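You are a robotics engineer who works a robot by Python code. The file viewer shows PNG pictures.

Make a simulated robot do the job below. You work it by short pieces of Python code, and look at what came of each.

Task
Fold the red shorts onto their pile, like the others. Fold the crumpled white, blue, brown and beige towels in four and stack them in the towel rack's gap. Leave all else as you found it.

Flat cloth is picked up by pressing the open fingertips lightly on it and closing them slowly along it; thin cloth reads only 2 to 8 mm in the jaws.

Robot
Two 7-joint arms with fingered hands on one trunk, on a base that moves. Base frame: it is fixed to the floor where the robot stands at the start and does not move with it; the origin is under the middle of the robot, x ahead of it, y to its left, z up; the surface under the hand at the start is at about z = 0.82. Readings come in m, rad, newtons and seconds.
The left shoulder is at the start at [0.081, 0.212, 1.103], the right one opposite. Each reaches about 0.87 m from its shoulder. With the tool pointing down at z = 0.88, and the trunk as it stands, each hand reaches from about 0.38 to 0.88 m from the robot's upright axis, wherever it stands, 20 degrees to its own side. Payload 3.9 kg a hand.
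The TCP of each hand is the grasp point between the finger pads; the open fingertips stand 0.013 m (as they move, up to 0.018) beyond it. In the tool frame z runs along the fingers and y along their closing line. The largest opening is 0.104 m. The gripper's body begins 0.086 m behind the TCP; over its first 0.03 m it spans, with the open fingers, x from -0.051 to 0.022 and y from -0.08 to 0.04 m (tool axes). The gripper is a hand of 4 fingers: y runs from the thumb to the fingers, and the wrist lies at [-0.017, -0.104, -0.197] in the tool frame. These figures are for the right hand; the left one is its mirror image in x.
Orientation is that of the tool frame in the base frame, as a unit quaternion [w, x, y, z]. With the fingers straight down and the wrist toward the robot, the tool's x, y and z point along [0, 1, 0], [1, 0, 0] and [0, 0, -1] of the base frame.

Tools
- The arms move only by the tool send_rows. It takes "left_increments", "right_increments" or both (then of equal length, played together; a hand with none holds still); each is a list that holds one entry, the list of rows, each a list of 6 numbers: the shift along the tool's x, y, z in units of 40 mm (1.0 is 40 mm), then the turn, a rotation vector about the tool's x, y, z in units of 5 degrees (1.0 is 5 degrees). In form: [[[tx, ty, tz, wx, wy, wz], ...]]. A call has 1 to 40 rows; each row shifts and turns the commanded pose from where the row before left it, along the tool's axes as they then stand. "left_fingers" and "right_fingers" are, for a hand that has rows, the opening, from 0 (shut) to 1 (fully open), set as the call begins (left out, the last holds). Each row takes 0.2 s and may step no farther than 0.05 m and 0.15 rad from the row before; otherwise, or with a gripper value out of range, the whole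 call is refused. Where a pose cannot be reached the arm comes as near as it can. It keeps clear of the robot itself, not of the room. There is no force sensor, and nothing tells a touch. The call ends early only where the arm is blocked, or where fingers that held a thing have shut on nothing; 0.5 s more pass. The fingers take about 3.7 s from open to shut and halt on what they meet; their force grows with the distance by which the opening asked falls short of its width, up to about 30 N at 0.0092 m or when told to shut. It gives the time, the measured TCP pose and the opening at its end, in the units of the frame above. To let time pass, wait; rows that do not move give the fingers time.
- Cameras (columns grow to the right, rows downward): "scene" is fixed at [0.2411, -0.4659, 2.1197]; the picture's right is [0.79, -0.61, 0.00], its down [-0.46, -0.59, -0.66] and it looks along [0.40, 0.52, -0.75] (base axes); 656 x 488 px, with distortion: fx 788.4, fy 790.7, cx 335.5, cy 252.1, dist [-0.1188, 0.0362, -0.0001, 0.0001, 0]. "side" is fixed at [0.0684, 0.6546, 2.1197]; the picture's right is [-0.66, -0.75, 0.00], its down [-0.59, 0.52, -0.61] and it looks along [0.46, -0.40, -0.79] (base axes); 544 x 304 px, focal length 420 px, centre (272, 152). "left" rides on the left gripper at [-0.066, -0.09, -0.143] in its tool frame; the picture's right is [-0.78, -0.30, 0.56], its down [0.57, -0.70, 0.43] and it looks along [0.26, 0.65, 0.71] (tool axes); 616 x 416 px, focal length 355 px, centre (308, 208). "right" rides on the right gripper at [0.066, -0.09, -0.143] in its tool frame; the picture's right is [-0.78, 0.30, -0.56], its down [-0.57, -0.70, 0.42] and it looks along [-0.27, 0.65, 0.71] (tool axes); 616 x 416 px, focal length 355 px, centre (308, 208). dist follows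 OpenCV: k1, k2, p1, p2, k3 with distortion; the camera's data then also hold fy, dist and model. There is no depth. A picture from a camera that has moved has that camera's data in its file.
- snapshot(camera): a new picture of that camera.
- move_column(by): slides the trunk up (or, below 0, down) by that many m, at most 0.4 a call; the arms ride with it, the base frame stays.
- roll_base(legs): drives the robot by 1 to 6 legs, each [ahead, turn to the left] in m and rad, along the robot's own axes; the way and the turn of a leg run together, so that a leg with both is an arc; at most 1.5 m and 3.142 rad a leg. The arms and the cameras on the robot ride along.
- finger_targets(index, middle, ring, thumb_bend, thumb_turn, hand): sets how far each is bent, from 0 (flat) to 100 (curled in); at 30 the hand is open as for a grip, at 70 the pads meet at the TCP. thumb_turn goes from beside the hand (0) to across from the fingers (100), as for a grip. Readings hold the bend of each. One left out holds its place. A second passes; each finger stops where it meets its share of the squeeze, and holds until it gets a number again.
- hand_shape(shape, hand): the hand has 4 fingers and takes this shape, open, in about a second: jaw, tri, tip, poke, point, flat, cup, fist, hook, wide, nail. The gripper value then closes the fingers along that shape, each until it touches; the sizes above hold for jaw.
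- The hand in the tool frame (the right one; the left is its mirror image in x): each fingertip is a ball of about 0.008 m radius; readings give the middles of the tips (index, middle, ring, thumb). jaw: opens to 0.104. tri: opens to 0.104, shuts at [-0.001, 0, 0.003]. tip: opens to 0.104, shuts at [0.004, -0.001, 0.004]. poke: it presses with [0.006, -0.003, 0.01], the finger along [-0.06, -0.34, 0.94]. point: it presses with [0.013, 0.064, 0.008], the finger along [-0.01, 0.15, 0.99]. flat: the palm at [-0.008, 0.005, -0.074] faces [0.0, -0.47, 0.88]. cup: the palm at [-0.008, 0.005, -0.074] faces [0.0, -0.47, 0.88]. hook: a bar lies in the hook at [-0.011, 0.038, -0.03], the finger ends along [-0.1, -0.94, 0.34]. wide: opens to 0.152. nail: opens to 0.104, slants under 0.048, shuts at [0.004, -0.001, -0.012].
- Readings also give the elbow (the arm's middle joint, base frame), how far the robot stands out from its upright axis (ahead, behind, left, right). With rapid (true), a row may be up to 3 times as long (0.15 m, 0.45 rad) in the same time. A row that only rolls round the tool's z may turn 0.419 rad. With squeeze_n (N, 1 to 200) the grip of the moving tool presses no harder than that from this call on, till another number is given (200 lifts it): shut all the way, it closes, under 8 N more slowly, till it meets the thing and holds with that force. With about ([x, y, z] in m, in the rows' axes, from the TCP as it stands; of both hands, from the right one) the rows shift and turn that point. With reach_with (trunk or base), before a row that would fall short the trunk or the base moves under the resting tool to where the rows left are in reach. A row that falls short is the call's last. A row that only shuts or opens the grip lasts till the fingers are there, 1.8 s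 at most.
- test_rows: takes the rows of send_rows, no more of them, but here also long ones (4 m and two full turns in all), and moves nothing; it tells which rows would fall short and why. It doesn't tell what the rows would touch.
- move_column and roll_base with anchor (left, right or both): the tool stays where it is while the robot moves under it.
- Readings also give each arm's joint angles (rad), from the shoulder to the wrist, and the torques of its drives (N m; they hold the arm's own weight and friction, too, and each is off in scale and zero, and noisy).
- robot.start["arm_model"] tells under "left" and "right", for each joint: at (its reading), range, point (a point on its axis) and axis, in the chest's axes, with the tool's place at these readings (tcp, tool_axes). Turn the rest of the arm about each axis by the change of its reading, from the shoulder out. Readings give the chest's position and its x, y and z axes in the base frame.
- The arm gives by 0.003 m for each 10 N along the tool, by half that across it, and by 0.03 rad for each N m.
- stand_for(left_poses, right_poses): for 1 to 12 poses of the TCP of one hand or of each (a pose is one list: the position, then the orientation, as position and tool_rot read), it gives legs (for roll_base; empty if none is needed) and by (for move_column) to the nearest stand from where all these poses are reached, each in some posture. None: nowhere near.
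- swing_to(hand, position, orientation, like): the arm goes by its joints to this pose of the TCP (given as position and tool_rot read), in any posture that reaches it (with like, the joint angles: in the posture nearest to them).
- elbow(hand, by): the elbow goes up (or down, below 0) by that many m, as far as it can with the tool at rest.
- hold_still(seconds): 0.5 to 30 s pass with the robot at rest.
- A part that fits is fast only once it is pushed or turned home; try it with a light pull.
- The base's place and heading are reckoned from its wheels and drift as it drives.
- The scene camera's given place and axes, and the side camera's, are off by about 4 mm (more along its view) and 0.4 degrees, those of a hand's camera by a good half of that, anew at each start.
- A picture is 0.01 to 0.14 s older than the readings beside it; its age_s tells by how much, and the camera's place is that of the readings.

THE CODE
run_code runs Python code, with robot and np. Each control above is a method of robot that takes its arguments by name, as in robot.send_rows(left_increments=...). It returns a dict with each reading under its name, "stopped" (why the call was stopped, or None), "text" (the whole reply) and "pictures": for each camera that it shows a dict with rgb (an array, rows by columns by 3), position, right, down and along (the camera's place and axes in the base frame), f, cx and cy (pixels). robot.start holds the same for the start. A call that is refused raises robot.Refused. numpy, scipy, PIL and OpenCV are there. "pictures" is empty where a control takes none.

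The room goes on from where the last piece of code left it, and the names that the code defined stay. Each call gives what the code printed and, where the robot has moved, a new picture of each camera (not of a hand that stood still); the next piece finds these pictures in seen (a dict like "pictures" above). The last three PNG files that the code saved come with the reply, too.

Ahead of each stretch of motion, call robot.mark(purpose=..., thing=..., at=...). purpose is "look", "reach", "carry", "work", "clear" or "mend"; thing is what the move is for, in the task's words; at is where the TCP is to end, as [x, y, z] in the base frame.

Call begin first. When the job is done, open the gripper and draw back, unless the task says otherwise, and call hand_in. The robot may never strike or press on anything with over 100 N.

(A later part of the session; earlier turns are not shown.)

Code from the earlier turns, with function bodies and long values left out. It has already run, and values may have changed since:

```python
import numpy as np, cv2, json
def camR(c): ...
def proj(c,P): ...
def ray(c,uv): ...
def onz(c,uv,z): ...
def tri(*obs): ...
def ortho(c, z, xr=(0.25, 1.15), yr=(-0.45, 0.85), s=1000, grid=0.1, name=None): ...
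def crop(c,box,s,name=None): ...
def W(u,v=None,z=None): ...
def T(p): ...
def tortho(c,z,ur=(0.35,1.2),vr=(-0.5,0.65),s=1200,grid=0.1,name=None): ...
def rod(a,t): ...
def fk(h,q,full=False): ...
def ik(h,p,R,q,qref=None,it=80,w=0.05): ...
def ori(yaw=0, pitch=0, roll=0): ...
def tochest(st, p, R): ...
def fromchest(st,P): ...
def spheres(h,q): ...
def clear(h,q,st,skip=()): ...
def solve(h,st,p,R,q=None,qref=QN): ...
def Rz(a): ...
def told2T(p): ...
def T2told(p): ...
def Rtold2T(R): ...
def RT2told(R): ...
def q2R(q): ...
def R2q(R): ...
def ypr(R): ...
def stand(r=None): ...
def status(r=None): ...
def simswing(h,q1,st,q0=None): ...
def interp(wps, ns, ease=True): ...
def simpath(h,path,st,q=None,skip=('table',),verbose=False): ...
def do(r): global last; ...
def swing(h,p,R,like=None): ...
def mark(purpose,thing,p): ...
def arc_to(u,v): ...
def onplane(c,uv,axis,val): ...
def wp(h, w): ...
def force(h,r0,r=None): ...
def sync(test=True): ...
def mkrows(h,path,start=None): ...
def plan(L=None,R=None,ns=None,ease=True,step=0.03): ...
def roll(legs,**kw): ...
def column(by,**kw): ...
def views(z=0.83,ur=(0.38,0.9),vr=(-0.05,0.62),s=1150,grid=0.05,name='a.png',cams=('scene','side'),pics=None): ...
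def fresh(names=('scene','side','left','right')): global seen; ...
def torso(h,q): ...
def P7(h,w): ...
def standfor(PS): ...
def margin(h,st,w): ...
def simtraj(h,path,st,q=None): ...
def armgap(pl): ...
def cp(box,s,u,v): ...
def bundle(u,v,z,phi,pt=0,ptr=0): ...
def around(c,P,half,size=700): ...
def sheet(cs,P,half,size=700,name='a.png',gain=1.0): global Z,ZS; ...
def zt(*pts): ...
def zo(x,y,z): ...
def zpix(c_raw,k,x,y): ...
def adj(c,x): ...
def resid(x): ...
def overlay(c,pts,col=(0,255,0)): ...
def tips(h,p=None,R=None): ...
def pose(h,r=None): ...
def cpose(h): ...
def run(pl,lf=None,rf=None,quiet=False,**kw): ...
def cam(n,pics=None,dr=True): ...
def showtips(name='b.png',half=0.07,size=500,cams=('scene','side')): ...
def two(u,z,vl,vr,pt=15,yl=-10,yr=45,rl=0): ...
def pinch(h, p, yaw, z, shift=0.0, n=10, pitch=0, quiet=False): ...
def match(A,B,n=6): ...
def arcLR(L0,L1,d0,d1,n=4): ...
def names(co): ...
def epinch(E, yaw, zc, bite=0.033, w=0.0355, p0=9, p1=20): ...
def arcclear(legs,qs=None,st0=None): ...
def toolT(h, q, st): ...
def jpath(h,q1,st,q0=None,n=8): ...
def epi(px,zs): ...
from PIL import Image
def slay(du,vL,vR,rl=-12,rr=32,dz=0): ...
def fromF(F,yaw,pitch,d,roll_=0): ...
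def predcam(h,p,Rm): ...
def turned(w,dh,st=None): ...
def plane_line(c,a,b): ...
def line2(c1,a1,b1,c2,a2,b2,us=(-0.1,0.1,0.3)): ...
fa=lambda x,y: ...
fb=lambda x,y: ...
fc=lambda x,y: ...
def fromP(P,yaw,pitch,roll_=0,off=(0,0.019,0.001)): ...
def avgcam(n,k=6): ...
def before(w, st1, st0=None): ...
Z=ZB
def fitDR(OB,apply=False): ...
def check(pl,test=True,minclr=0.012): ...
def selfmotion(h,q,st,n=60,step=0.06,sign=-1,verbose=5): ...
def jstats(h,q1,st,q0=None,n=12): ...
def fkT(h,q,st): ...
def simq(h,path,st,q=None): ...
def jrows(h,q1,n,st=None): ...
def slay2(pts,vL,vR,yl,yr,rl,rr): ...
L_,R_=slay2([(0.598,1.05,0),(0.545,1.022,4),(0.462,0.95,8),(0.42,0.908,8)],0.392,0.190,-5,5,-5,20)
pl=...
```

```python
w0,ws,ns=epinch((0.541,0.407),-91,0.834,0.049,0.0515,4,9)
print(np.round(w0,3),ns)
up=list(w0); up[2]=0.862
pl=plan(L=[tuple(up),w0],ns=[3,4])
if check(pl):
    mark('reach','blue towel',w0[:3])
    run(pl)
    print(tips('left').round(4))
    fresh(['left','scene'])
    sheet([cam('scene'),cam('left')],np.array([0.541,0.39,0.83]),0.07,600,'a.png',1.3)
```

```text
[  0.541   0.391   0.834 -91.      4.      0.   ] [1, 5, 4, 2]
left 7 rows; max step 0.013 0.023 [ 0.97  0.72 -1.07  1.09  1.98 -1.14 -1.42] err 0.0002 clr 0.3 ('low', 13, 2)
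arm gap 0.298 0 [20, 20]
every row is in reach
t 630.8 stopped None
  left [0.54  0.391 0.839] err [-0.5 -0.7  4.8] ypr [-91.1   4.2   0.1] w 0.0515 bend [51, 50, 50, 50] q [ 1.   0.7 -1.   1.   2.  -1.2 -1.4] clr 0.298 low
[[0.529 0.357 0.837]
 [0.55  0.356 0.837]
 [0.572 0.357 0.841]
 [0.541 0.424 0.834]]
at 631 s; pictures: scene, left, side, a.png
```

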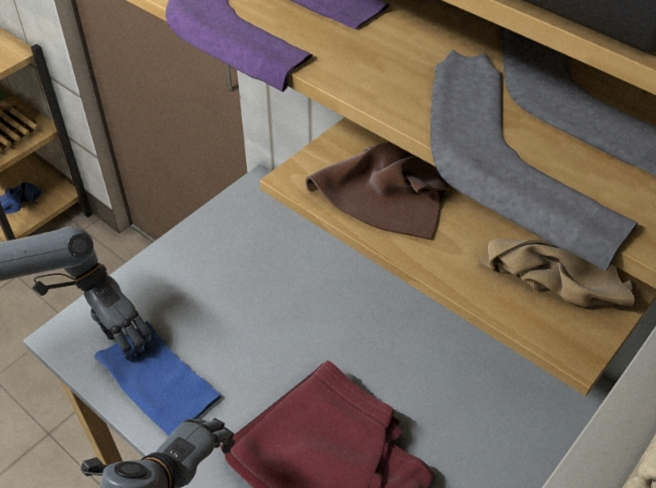

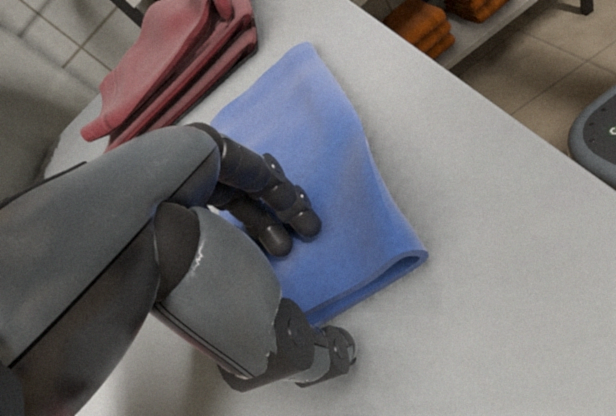

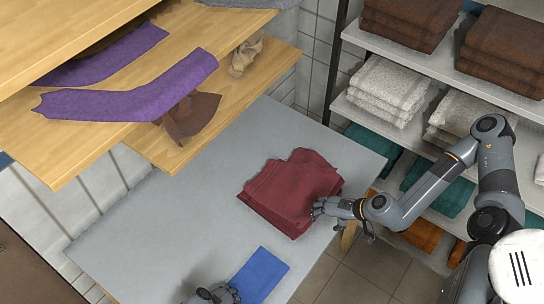

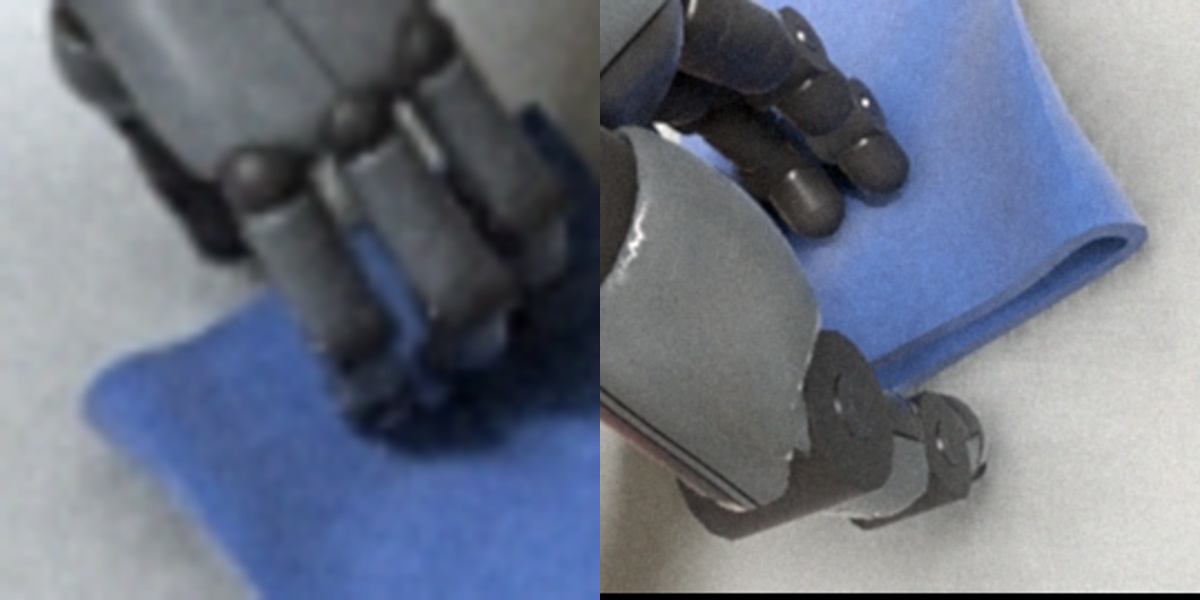

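```python
mark('work','blue towel',ws[-1][:3])
run(plan(L=ws,ns=ns,ease=False),lf=0.0)
fresh(['left']); c1=cam('left')
P=cpose('left')[0]
pl=plan(L=[(0.540,P[1],0.845,-91,8,0),(0.540,P[1]-0.004,0.862,-91,7,0),(0.539,P[1]-0.017,0.883,-91,6,0)],ns=[3,2,3])
run(pl)
fresh()
sheet([c1,cam('left'),cam('scene'),cam('side')],np.array([0.54,0.36,0.855]),0.09,600,'a.png',1.4)
```

```text
t 633.7 stopped None
  left [0.54  0.366 0.84 ] err [ 0.2 -0.3  5.8] ypr [-91.    8.9   0. ] w 0.0031 bend [70, 71, 72, 64] q [ 1.   0.7 -1.   1.   2.  -1.2 -1.5] clr 0.293 low
t 635.9 stopped None
  left [0.539 0.35  0.883] err [-0.2  0.4 -0.2] ypr [-90.7   5.9  -0.2] w 0.0 bend [68, 71, 72, 66] q [ 1.   0.8 -1.   1.2  2.  -1.1 -1.3] clr 0.281 low
at 636 s; pictures: scene, left, side, a.png
```

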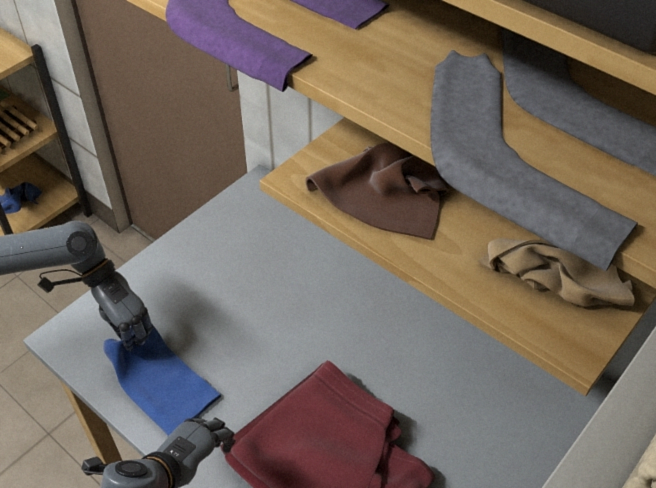

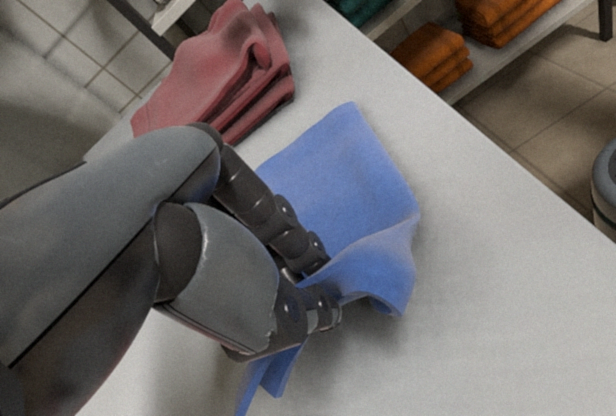

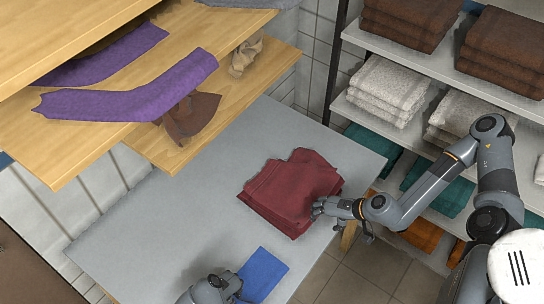

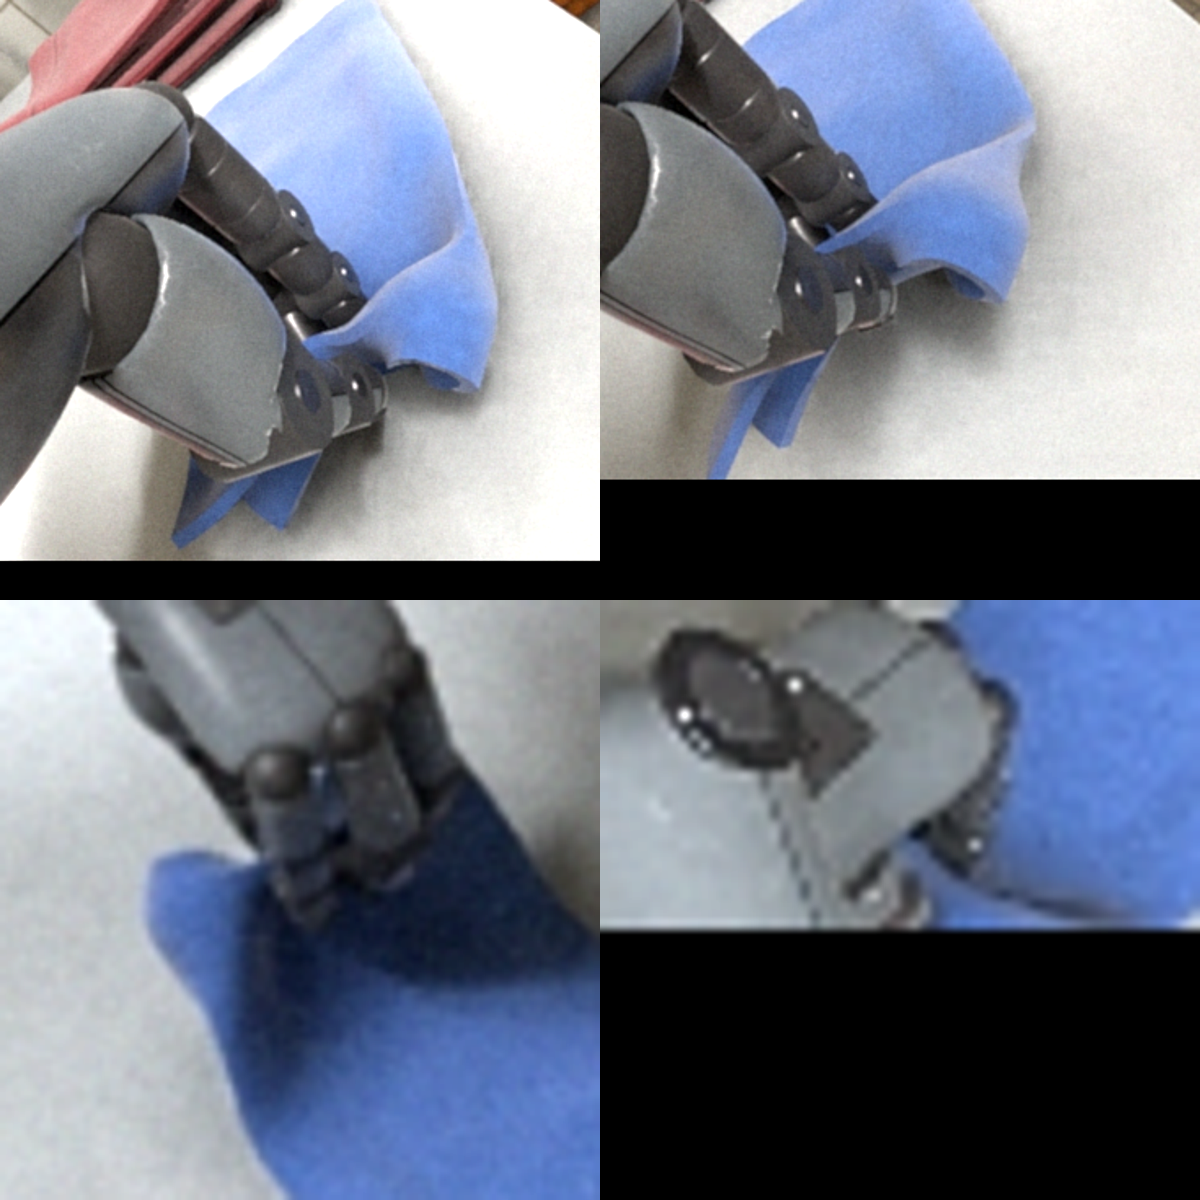

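```python
pl=plan(L=[(0.536,0.308,0.906,-91,4,0),(0.533,0.264,0.910,-91,0,0),(0.530,0.226,0.893,-91,-5,0),(0.529,0.200,0.864,-91,-9,0)],ns=[3,3,3,4])
if check(pl):
    mark('work','blue towel',(0.529,0.2,0.864))
    run(pl)
    fresh()
    views(0.83,(0.42,0.66),(0.08,0.38),1900,0.05,'a.png',('scene','side','left','right'))
```

```text
left 13 rows; max step 0.018 0.031 [ 1.19  0.46 -1.32  1.27  1.65 -1.   -0.78] err 0.0001 clr 0.224 ('low', 15, 10)
arm gap 0.129 12 [18, 20]
every row is in reach
t 639.2 stopped None
  left [0.529 0.2   0.864] err [-0.3 -0.   0.4] ypr [-90.9  -9.    0. ] w 0.0 bend [69, 71, 72, 66] q [ 1.2  0.5 -1.3  1.2  1.7 -1.  -0.8] clr 0.218 low
at 639 s; pictures: scene, left, side, a.png
```

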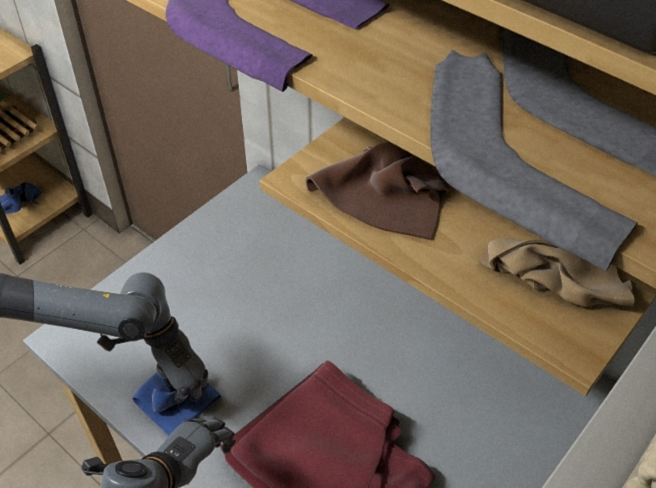

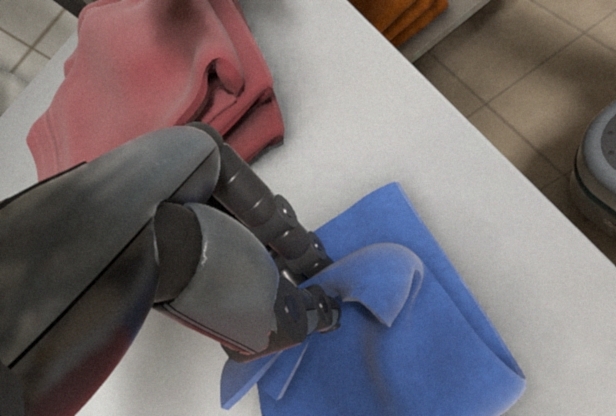

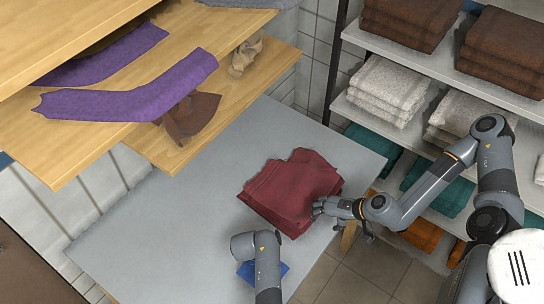

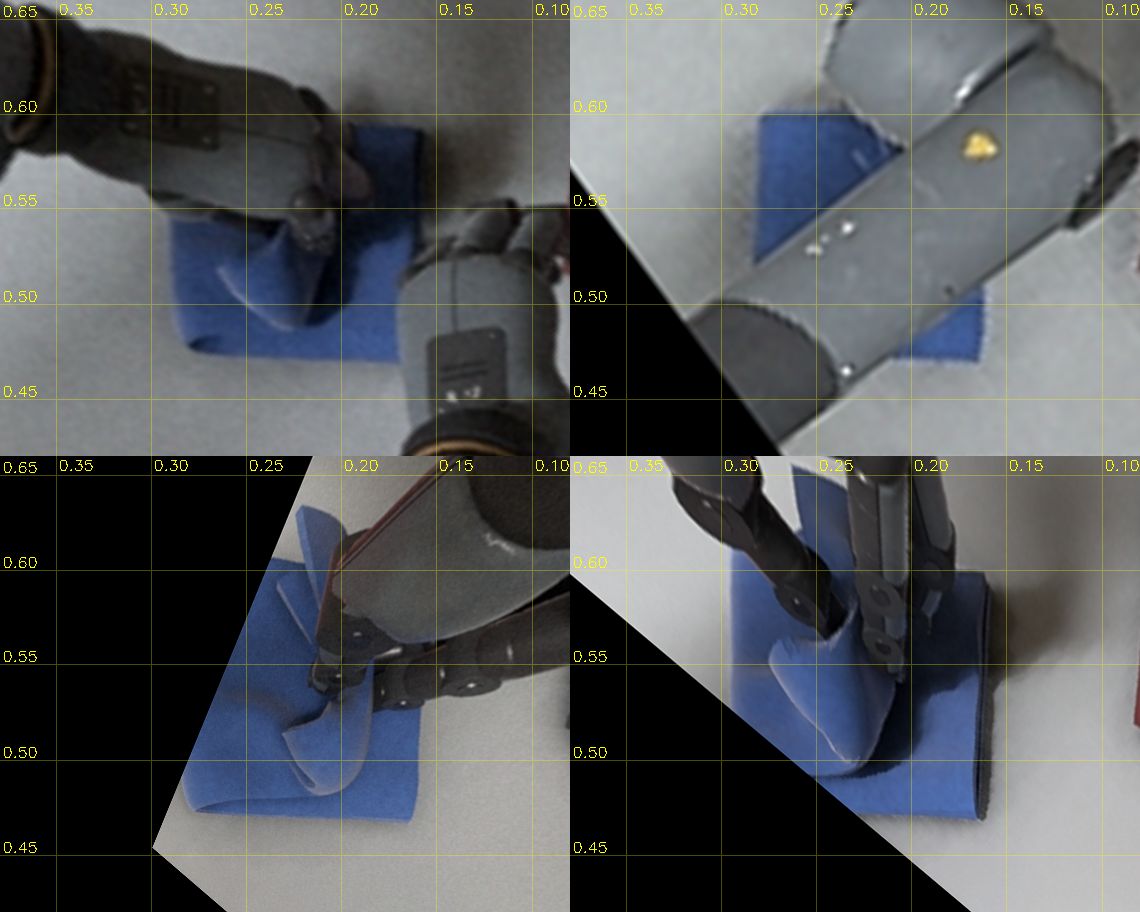

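```python
pl=plan(L=[(0.527,0.186,0.860,-91,-10,0),(0.525,0.161,0.859,-91,-10,0),(0.524,0.137,0.863,-91,-8,0),(0.525,0.141,0.90,-90,-3,0),(0.53,0.25,0.95,-85,5,0)],ns=[3,4,3,3,5])
if check(pl):
    mark('clear','blue towel',(0.53,0.25,0.95))
    run(pl,lf=0.35)
    fresh()
    views(0.83,(0.42,0.66),(0.08,0.38),1900,0.05,'a.png',('scene','side','left','right'))
    sheet([cam('scene'),cam('right')],np.array([0.535,0.22,0.84]),0.1,600,'b.png',1.4)
```

```text
left 18 rows; max step 0.032 0.040 [ 1.11  0.77 -1.12  1.54  1.83 -0.96 -0.8 ] err 0.0002 clr 0.223 ('low', 15, 12)
arm gap 0.074 12 [20, 20]
every row is in reach
t 643.2 stopped None
  left [0.529 0.251 0.95 ] err [-0.8  1.1 -0.2] ypr [-84.8   5.3  -0.1] w 0.0382 bend [56, 56, 56, 55] q [ 1.1  0.8 -1.1  1.5  1.8 -1.  -0.8] clr 0.247 low
at 643 s; pictures: scene, left, side, a.png, b.png
```

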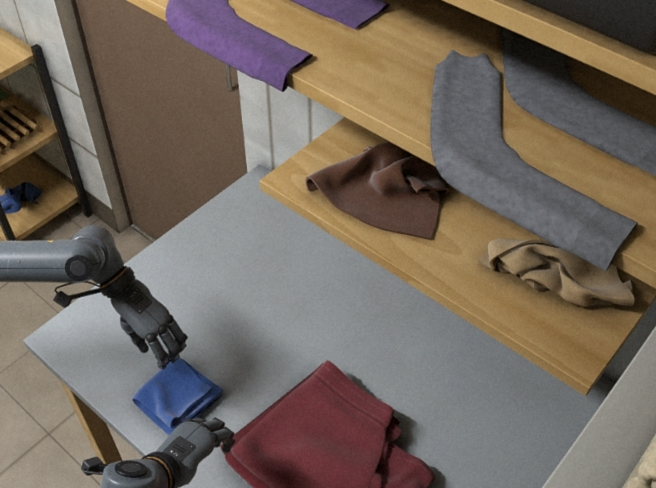

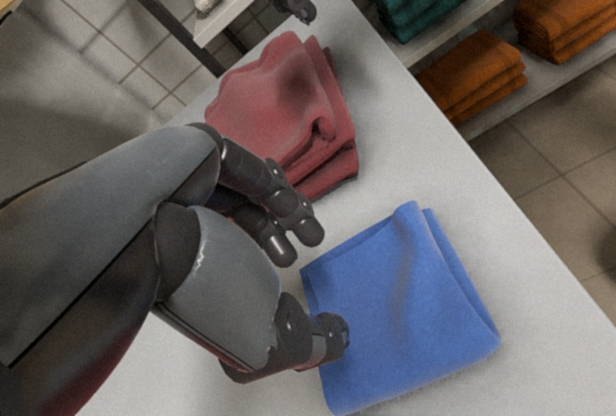

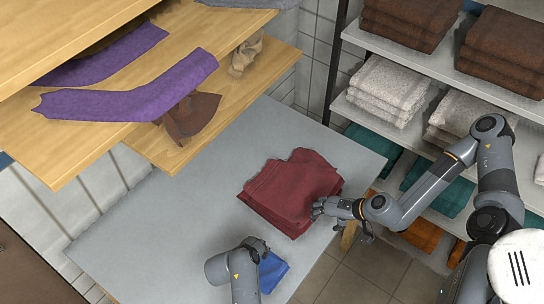

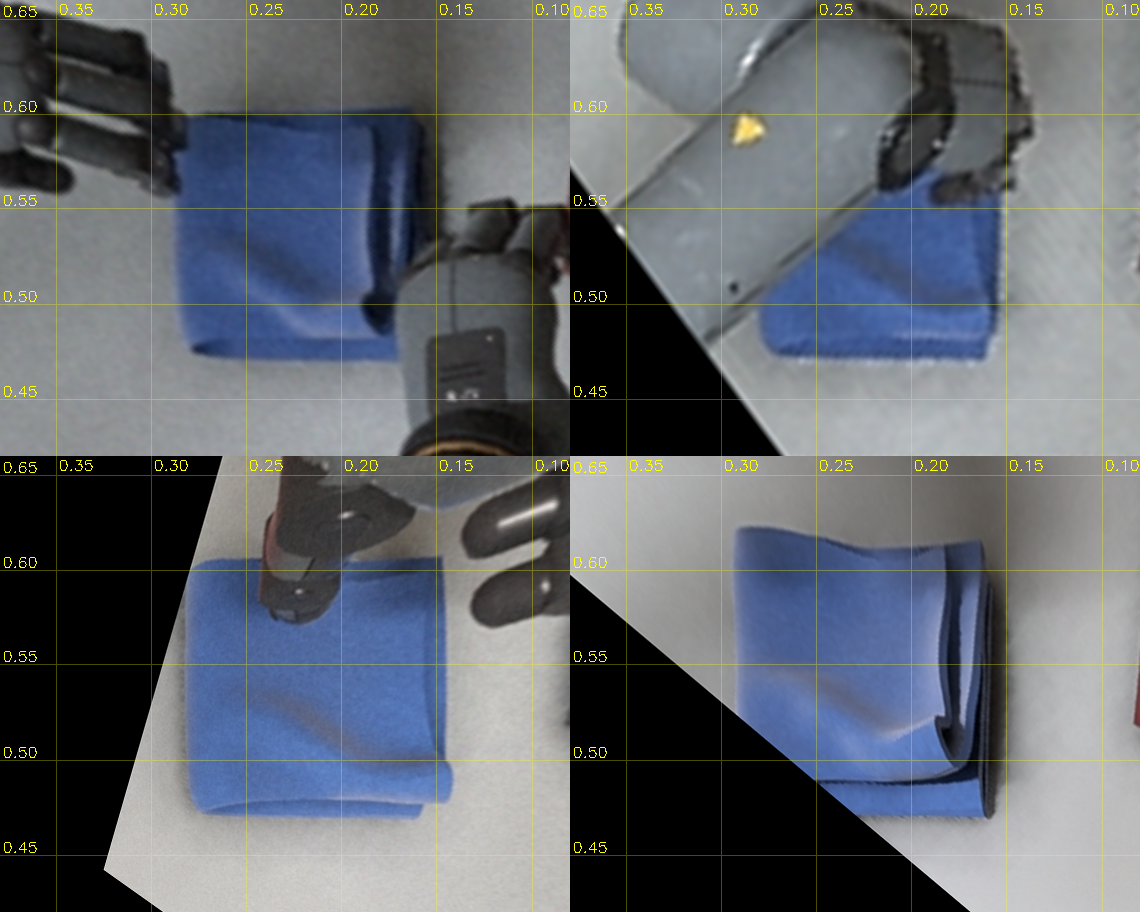

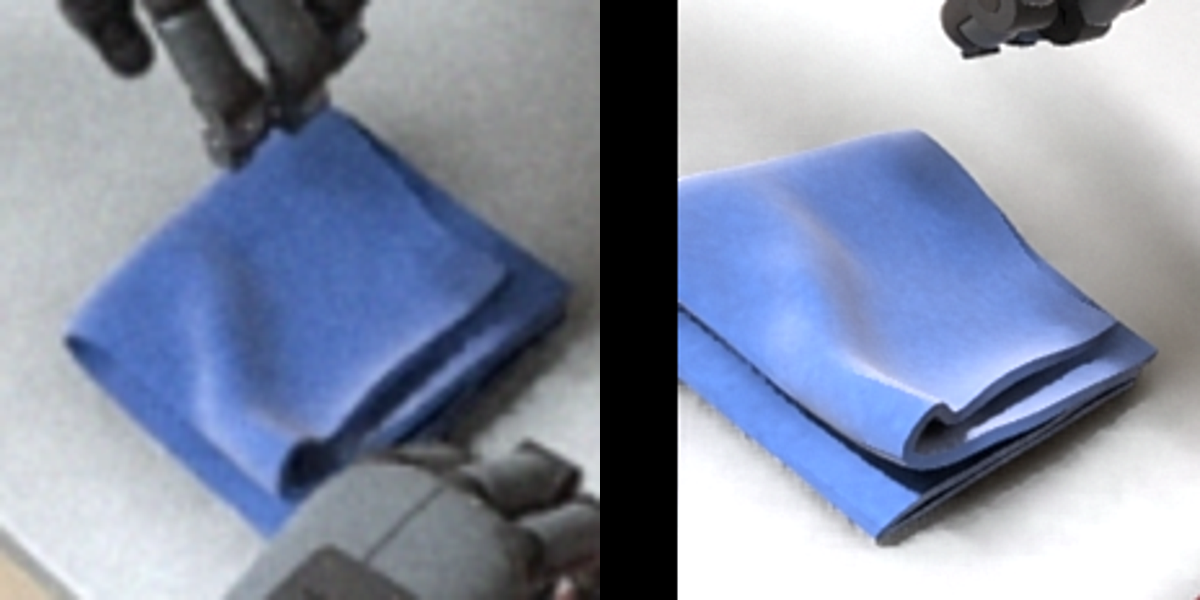

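```python
d=0.09
R_=[fromF((0.525,0.17,0.925),8,4,d),fromF((0.529,0.226,0.875),6,-4,d),fromF((0.528,0.226,0.838),6,-4,d)]
L_=[(0.51,0.40,0.96,-82,7,0)]+[(0.50,0.44,0.96,-80,8,0)]*2
pl=plan(L=L_,R=R_,ns=[7,4,5])
if check(pl):
    mark('reach','blue towel',R_[-1][:3])
    run(pl,rf=0.71)
    print(tips('right').round(3))
    fresh()
    views(0.83,(0.40,0.64),(0.10,0.36),2100,0.02,'a.png',('scene','side'))
```

```text
left 16 rows; max step 0.026 0.013 [ 0.89  1.18 -0.93  1.62  2.1  -1.07 -1.11] err 0.0001 clr 0.256 ('low', 18, 0)
right 16 rows; max step 0.024 0.048 [ 0.98  0.71 -1.51  1.84  0.44 -1.21  1.62] err 0.0002 clr 0.129 ('rack2', 5, 0)
arm gap 0.119 10 [20, 21]
every row is in reach
t 646.9 stopped None
  left [0.499 0.441 0.96 ] err [-1.4  0.5 -0.4] ypr [-79.9   8.   -0.3] w 0.0382 bend [56, 56, 56, 55] q [ 0.9  1.2 -0.9  1.6  2.1 -1.1 -1.1] clr 0.319 sock
  right [0.484 0.222 0.848] err [0.2 0.3 3.1] ypr [ 6.1 -3.6 -0.2] w 0.0745 bend [42, 42, 42, 41] q [ 1.   0.7 -1.5  1.8  0.4 -1.2  1.6] clr 0.297 rack2
[[0.526 0.237 0.842]
 [0.528 0.216 0.842]
 [0.531 0.193 0.846]
 [0.439 0.217 0.848]]
at 647 s; pictures: scene, right, left, side, a.png
```

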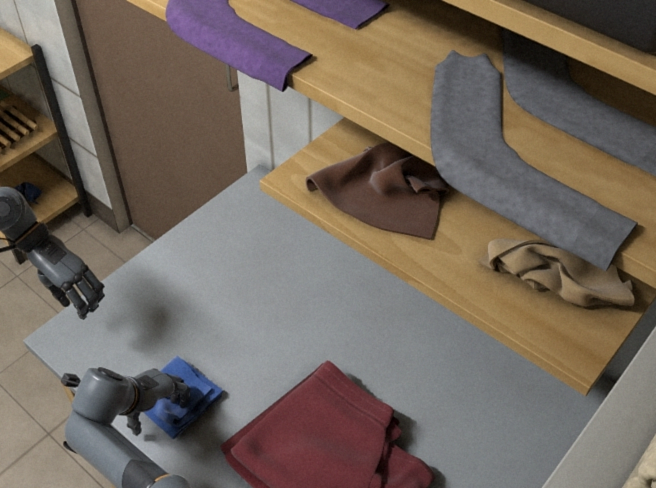

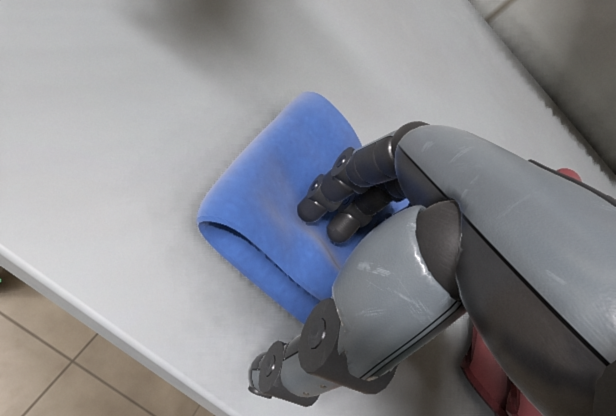

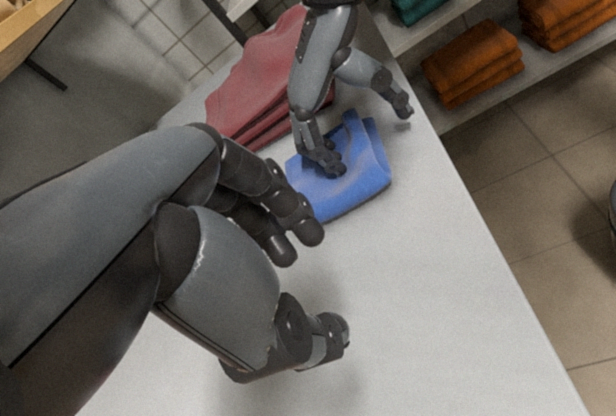

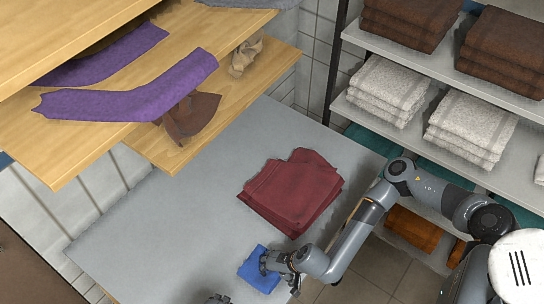

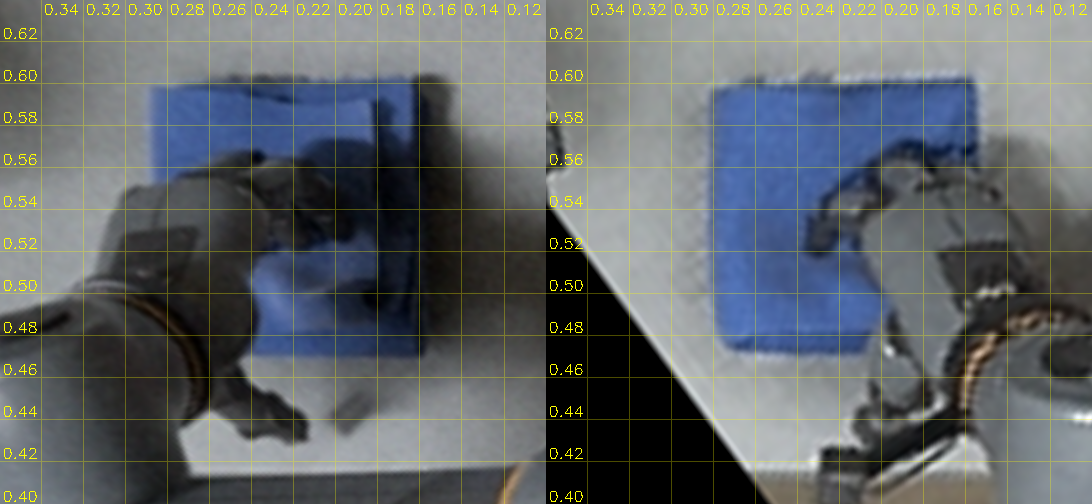

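```python
R_=[fromF((0.485,0.226,0.839),6,-3,d),fromF((0.452,0.226,0.839),7,16,d),fromF((0.420,0.226,0.839),8,40,d),fromF((0.421,0.226,0.850),8,47,d),(0.399,0.224,0.829,8,55,0)]
pl=plan(R=R_,ns=[5,5,6,2,3])
print(np.round([ (p+Rm@np.array([0,-d/2,0.002]))[[0,2]] for p,Rm in pl['right']],3).tolist())
if check(pl):
    mark('carry','blue towel',R_[-1][:3])
    run(pl)
    print(tips('right').round(3))
    fresh()
    sheet([cam('scene'),cam('side'),cam('left'),cam('right')],np.array([0.42,0.225,0.83]),0.1,600,'a.png',1.3)
```

```text
[[0.433, 0.846], [0.424, 0.846], [0.414, 0.846], [0.404, 0.846], [0.396, 0.846], [0.388, 0.843], [0.382, 0.838], [0.375, 0.831], [0.37, 0.823], [0.366, 0.816], [0.361, 0.81], [0.357, 0.803], [0.353, 0.797], [0.351, 0.791], [0.35, 0.786], [0.35, 0.783], [0.354, 0.783], [0.359, 0.786], [0.365, 0.788], [0.371, 0.79], [0.375, 0.791]]
right 21 rows; max step 0.010 0.086 [ 0.73  0.5  -1.96  1.55 -0.91 -1.71  2.28] err 0.0002 clr 0.287 ('rack2', 5, 5)
arm gap 0.138 0 [20, 21]
every row is in reach
t 651.5 stopped None
  right [0.398 0.224 0.829] err [-1.2 -0.2  0.1] ypr [ 7.8 54.7  0.4] w 0.0745 bend [42, 42, 41, 41] q [ 0.7  0.5 -2.   1.6 -0.9 -1.7  2.3] clr 0.35 rack2
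[[0.424 0.239 0.863]
 [0.428 0.217 0.863]
 [0.427 0.194 0.865]
 [0.374 0.22  0.79 ]]
at 651 s; pictures: scene, right, side, a.png
```

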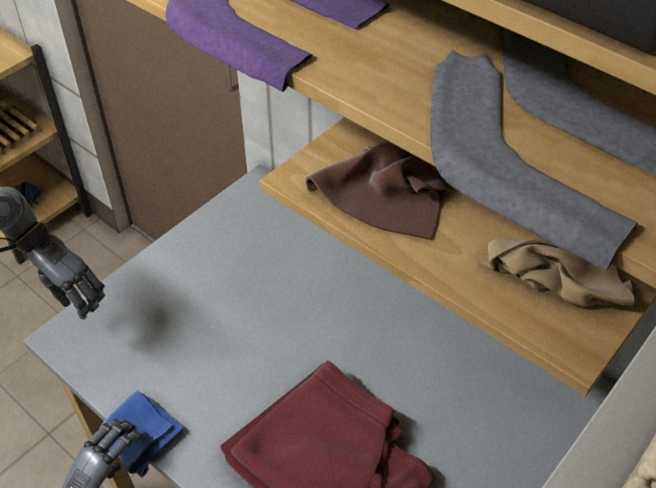

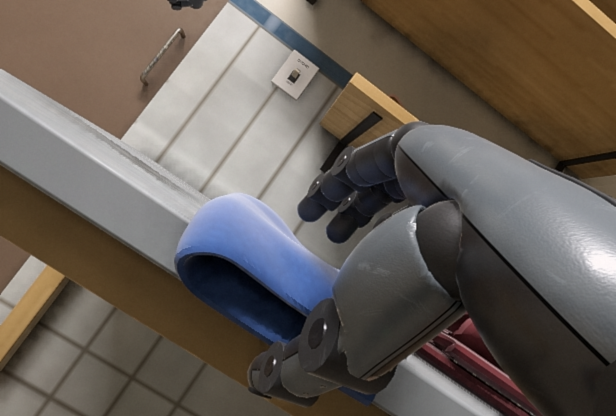

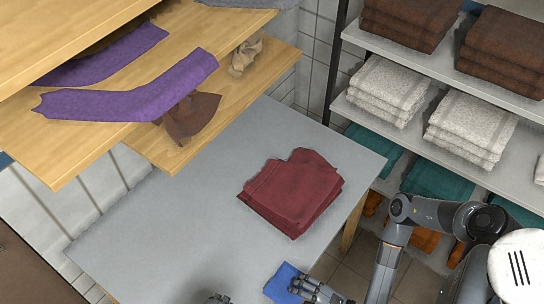

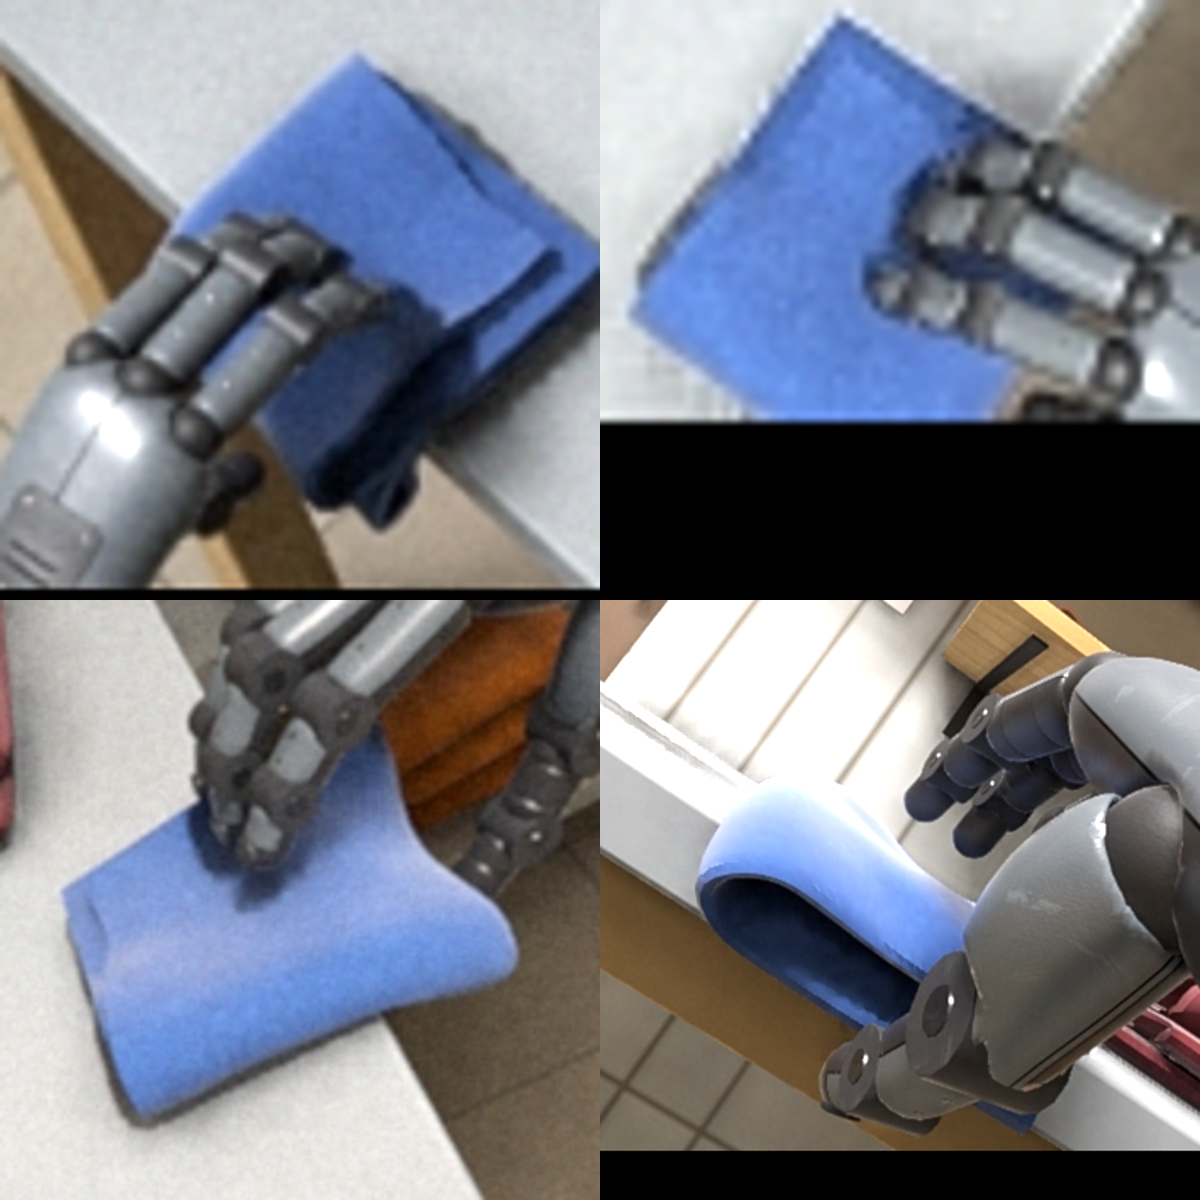

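```python
print('left corner',zt((515,965),(697,885)))
print('lower right corner',zt((383,527),(1030,1130)))
print('thumb',zt((245,475),(478,875),(850,1085)),tips('right')[3])
cr=cam('right')
for px in [(760,968),(820,1005),(870,1028),(1030,1128)]:
    c=Z[3]; uv=(px[0]-600,px[1]-600)
    print(px,[onplane(c,uv,0,u).round(3) for u in (0.38,0.39,0.40)])
crop(cr,(160,180,420,416),4,'a.png')
```

```text
left corner (array([0.376, 0.277, 0.809]), array([0.002, 0.002]))
lower right corner (array([0.39 , 0.162, 0.797]), array([0., 0.]))
thumb (array([0.37 , 0.216, 0.791]), array([0.003, 0.004, 0.004])) [0.374 0.22  0.79 ]
(760, 968) [array([0.38 , 0.254, 0.798]), array([0.39 , 0.253, 0.795]), array([0.4  , 0.253, 0.793])]
(820, 1005) [array([0.38 , 0.236, 0.798]), array([0.39 , 0.234, 0.796]), array([0.4  , 0.232, 0.793])]
(870, 1028) [array([0.38 , 0.221, 0.8  ]), array([0.39 , 0.218, 0.798]), array([0.4  , 0.216, 0.795])]
(1030, 1128) [array([0.38 , 0.168, 0.801]), array([0.39 , 0.162, 0.798]), array([0.4  , 0.156, 0.796])]
at 651 s; pictures: a.png
```

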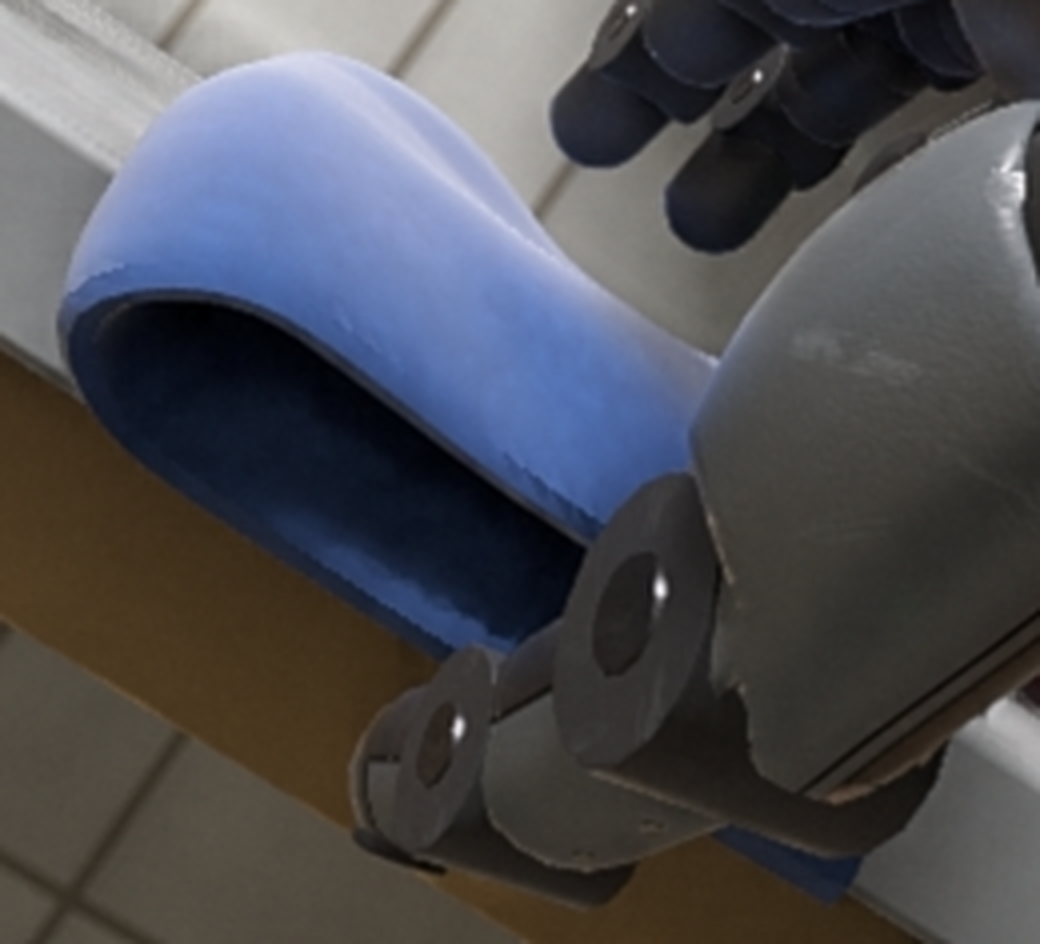

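```python
R_=[(0.399,0.224,0.819,10,60,0),(0.419,0.226,0.819,10,62,0)]
pl=plan(R=R_,ns=[2,4])
if check(pl):
    mark('reach','blue towel',R_[-1][:3])
    run(pl)
    print(tips('right').round(3))
    fresh(['right']); c1=cam('right')
    R_=[(0.418,0.226,0.820,10,62,0),(0.410,0.226,0.824,10,60,0),(0.401,0.226,0.830,10,58,0),(0.401,0.226,0.832,10,58,0)]
    mark('work','blue towel',R_[-1][:3])
    run(plan(R=R_,ns=[1,6,6,2],ease=False),rf=0.0)
    print(tips('right').round(3))
    fresh()
    sheet([cam('scene'),c1,cam('left'),cam('right')],np.array([0.41,0.225,0.825]),0.09,600,'a.png',1.4)
```

```text
right 6 rows; max step 0.007 0.049 [ 0.73  0.44 -1.99  1.37 -0.97 -1.71  2.39] err 0.0001 clr 0.355 ('rack2', 4, 0)
arm gap 0.239 5 [20, 20]
every row is in reach
t 652.9 stopped None
  right [0.419 0.226 0.819] err [-0.4 -0.3  0.4] ypr [ 9.6 61.6  0.4] w 0.0745 bend [42, 42, 41, 41] q [ 0.7  0.4 -2.   1.4 -1.  -1.7  2.4] clr 0.362 rack2
[[0.44  0.241 0.856]
 [0.444 0.219 0.856]
 [0.445 0.196 0.858]
 [0.4   0.222 0.777]]
t 656.4 stopped None
  right [0.399 0.226 0.834] err [-1.7  0.4  1.9] ypr [ 9.9 57.6  0.1] w 0.0051 bend [66, 66, 71, 65] q [ 0.7  0.5 -2.   1.5 -0.9 -1.7  2.3] clr 0.35 rack2
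[[0.408 0.236 0.841]
 [0.411 0.217 0.841]
 [0.408 0.198 0.839]
 [0.394 0.226 0.822]]
at 656 s; pictures: scene, right, side, a.png
```

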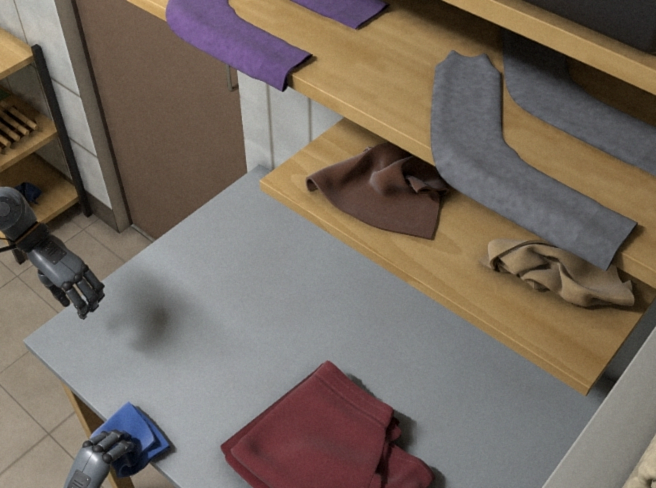

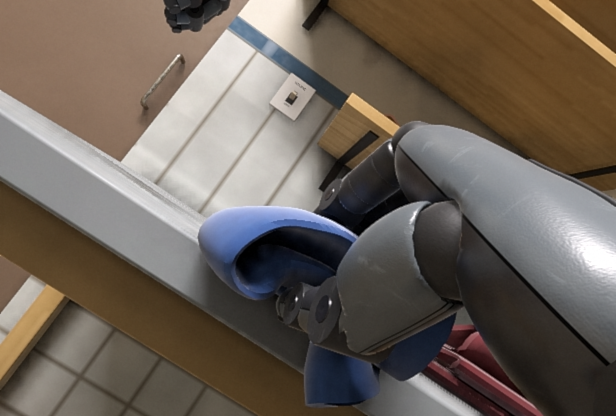

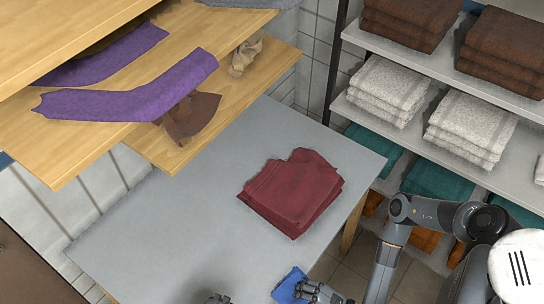

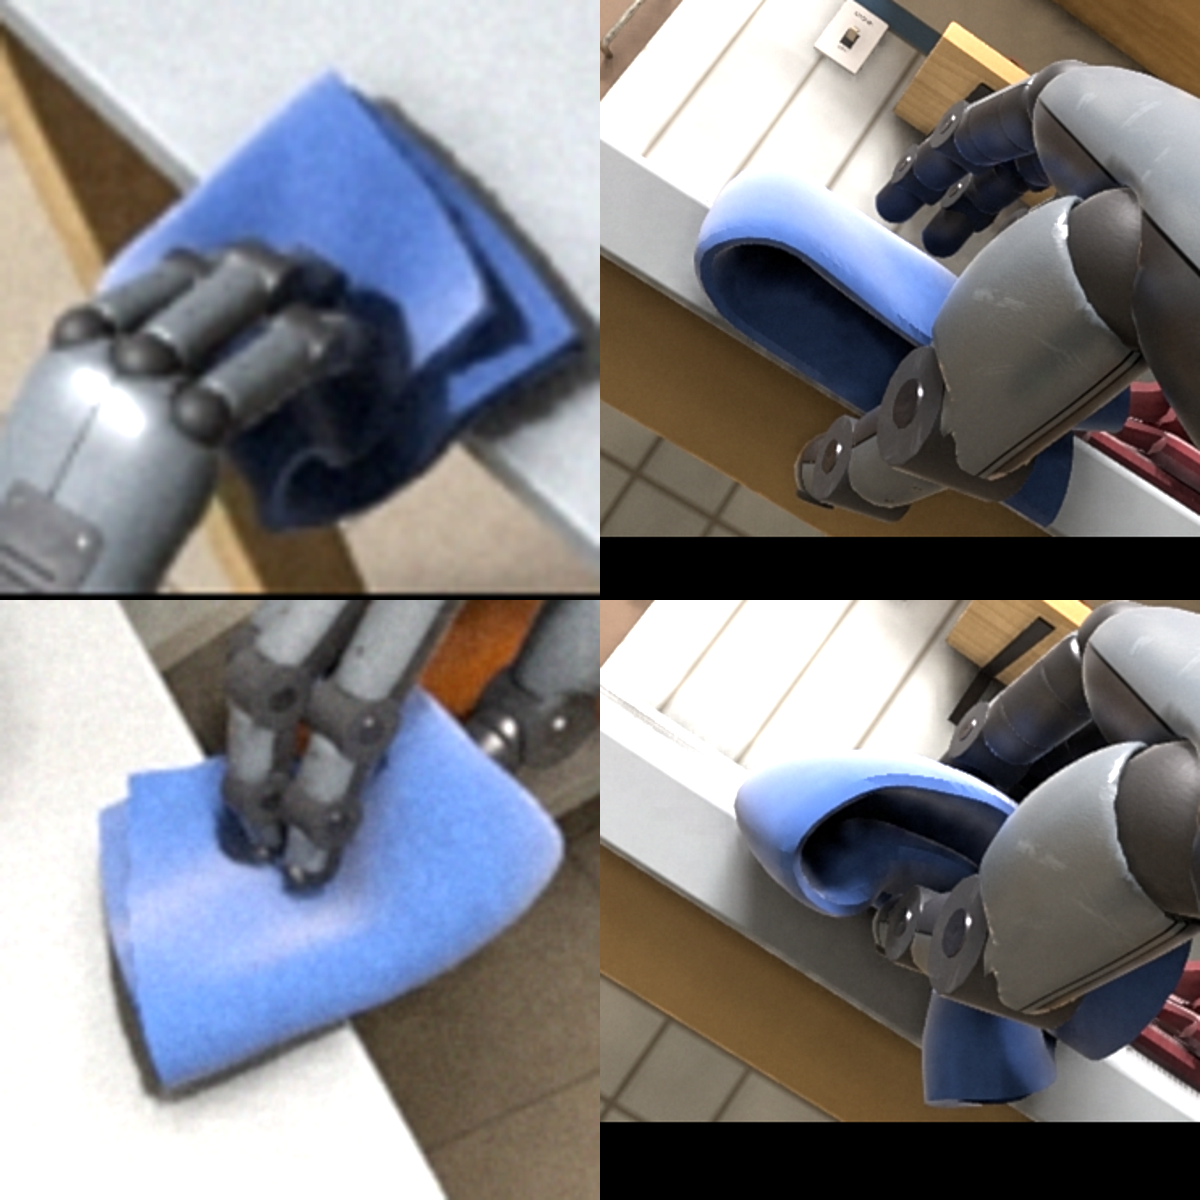

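```python
cr=avgcam('right',6)
im=crop(cr,(190,190,440,416),5); Image.fromarray(np.clip(255*(np.array(im)/255.)**0.6,0,255).astype(np.uint8)).save('a.png')
```

```text
at 656 s; pictures: a.png
```

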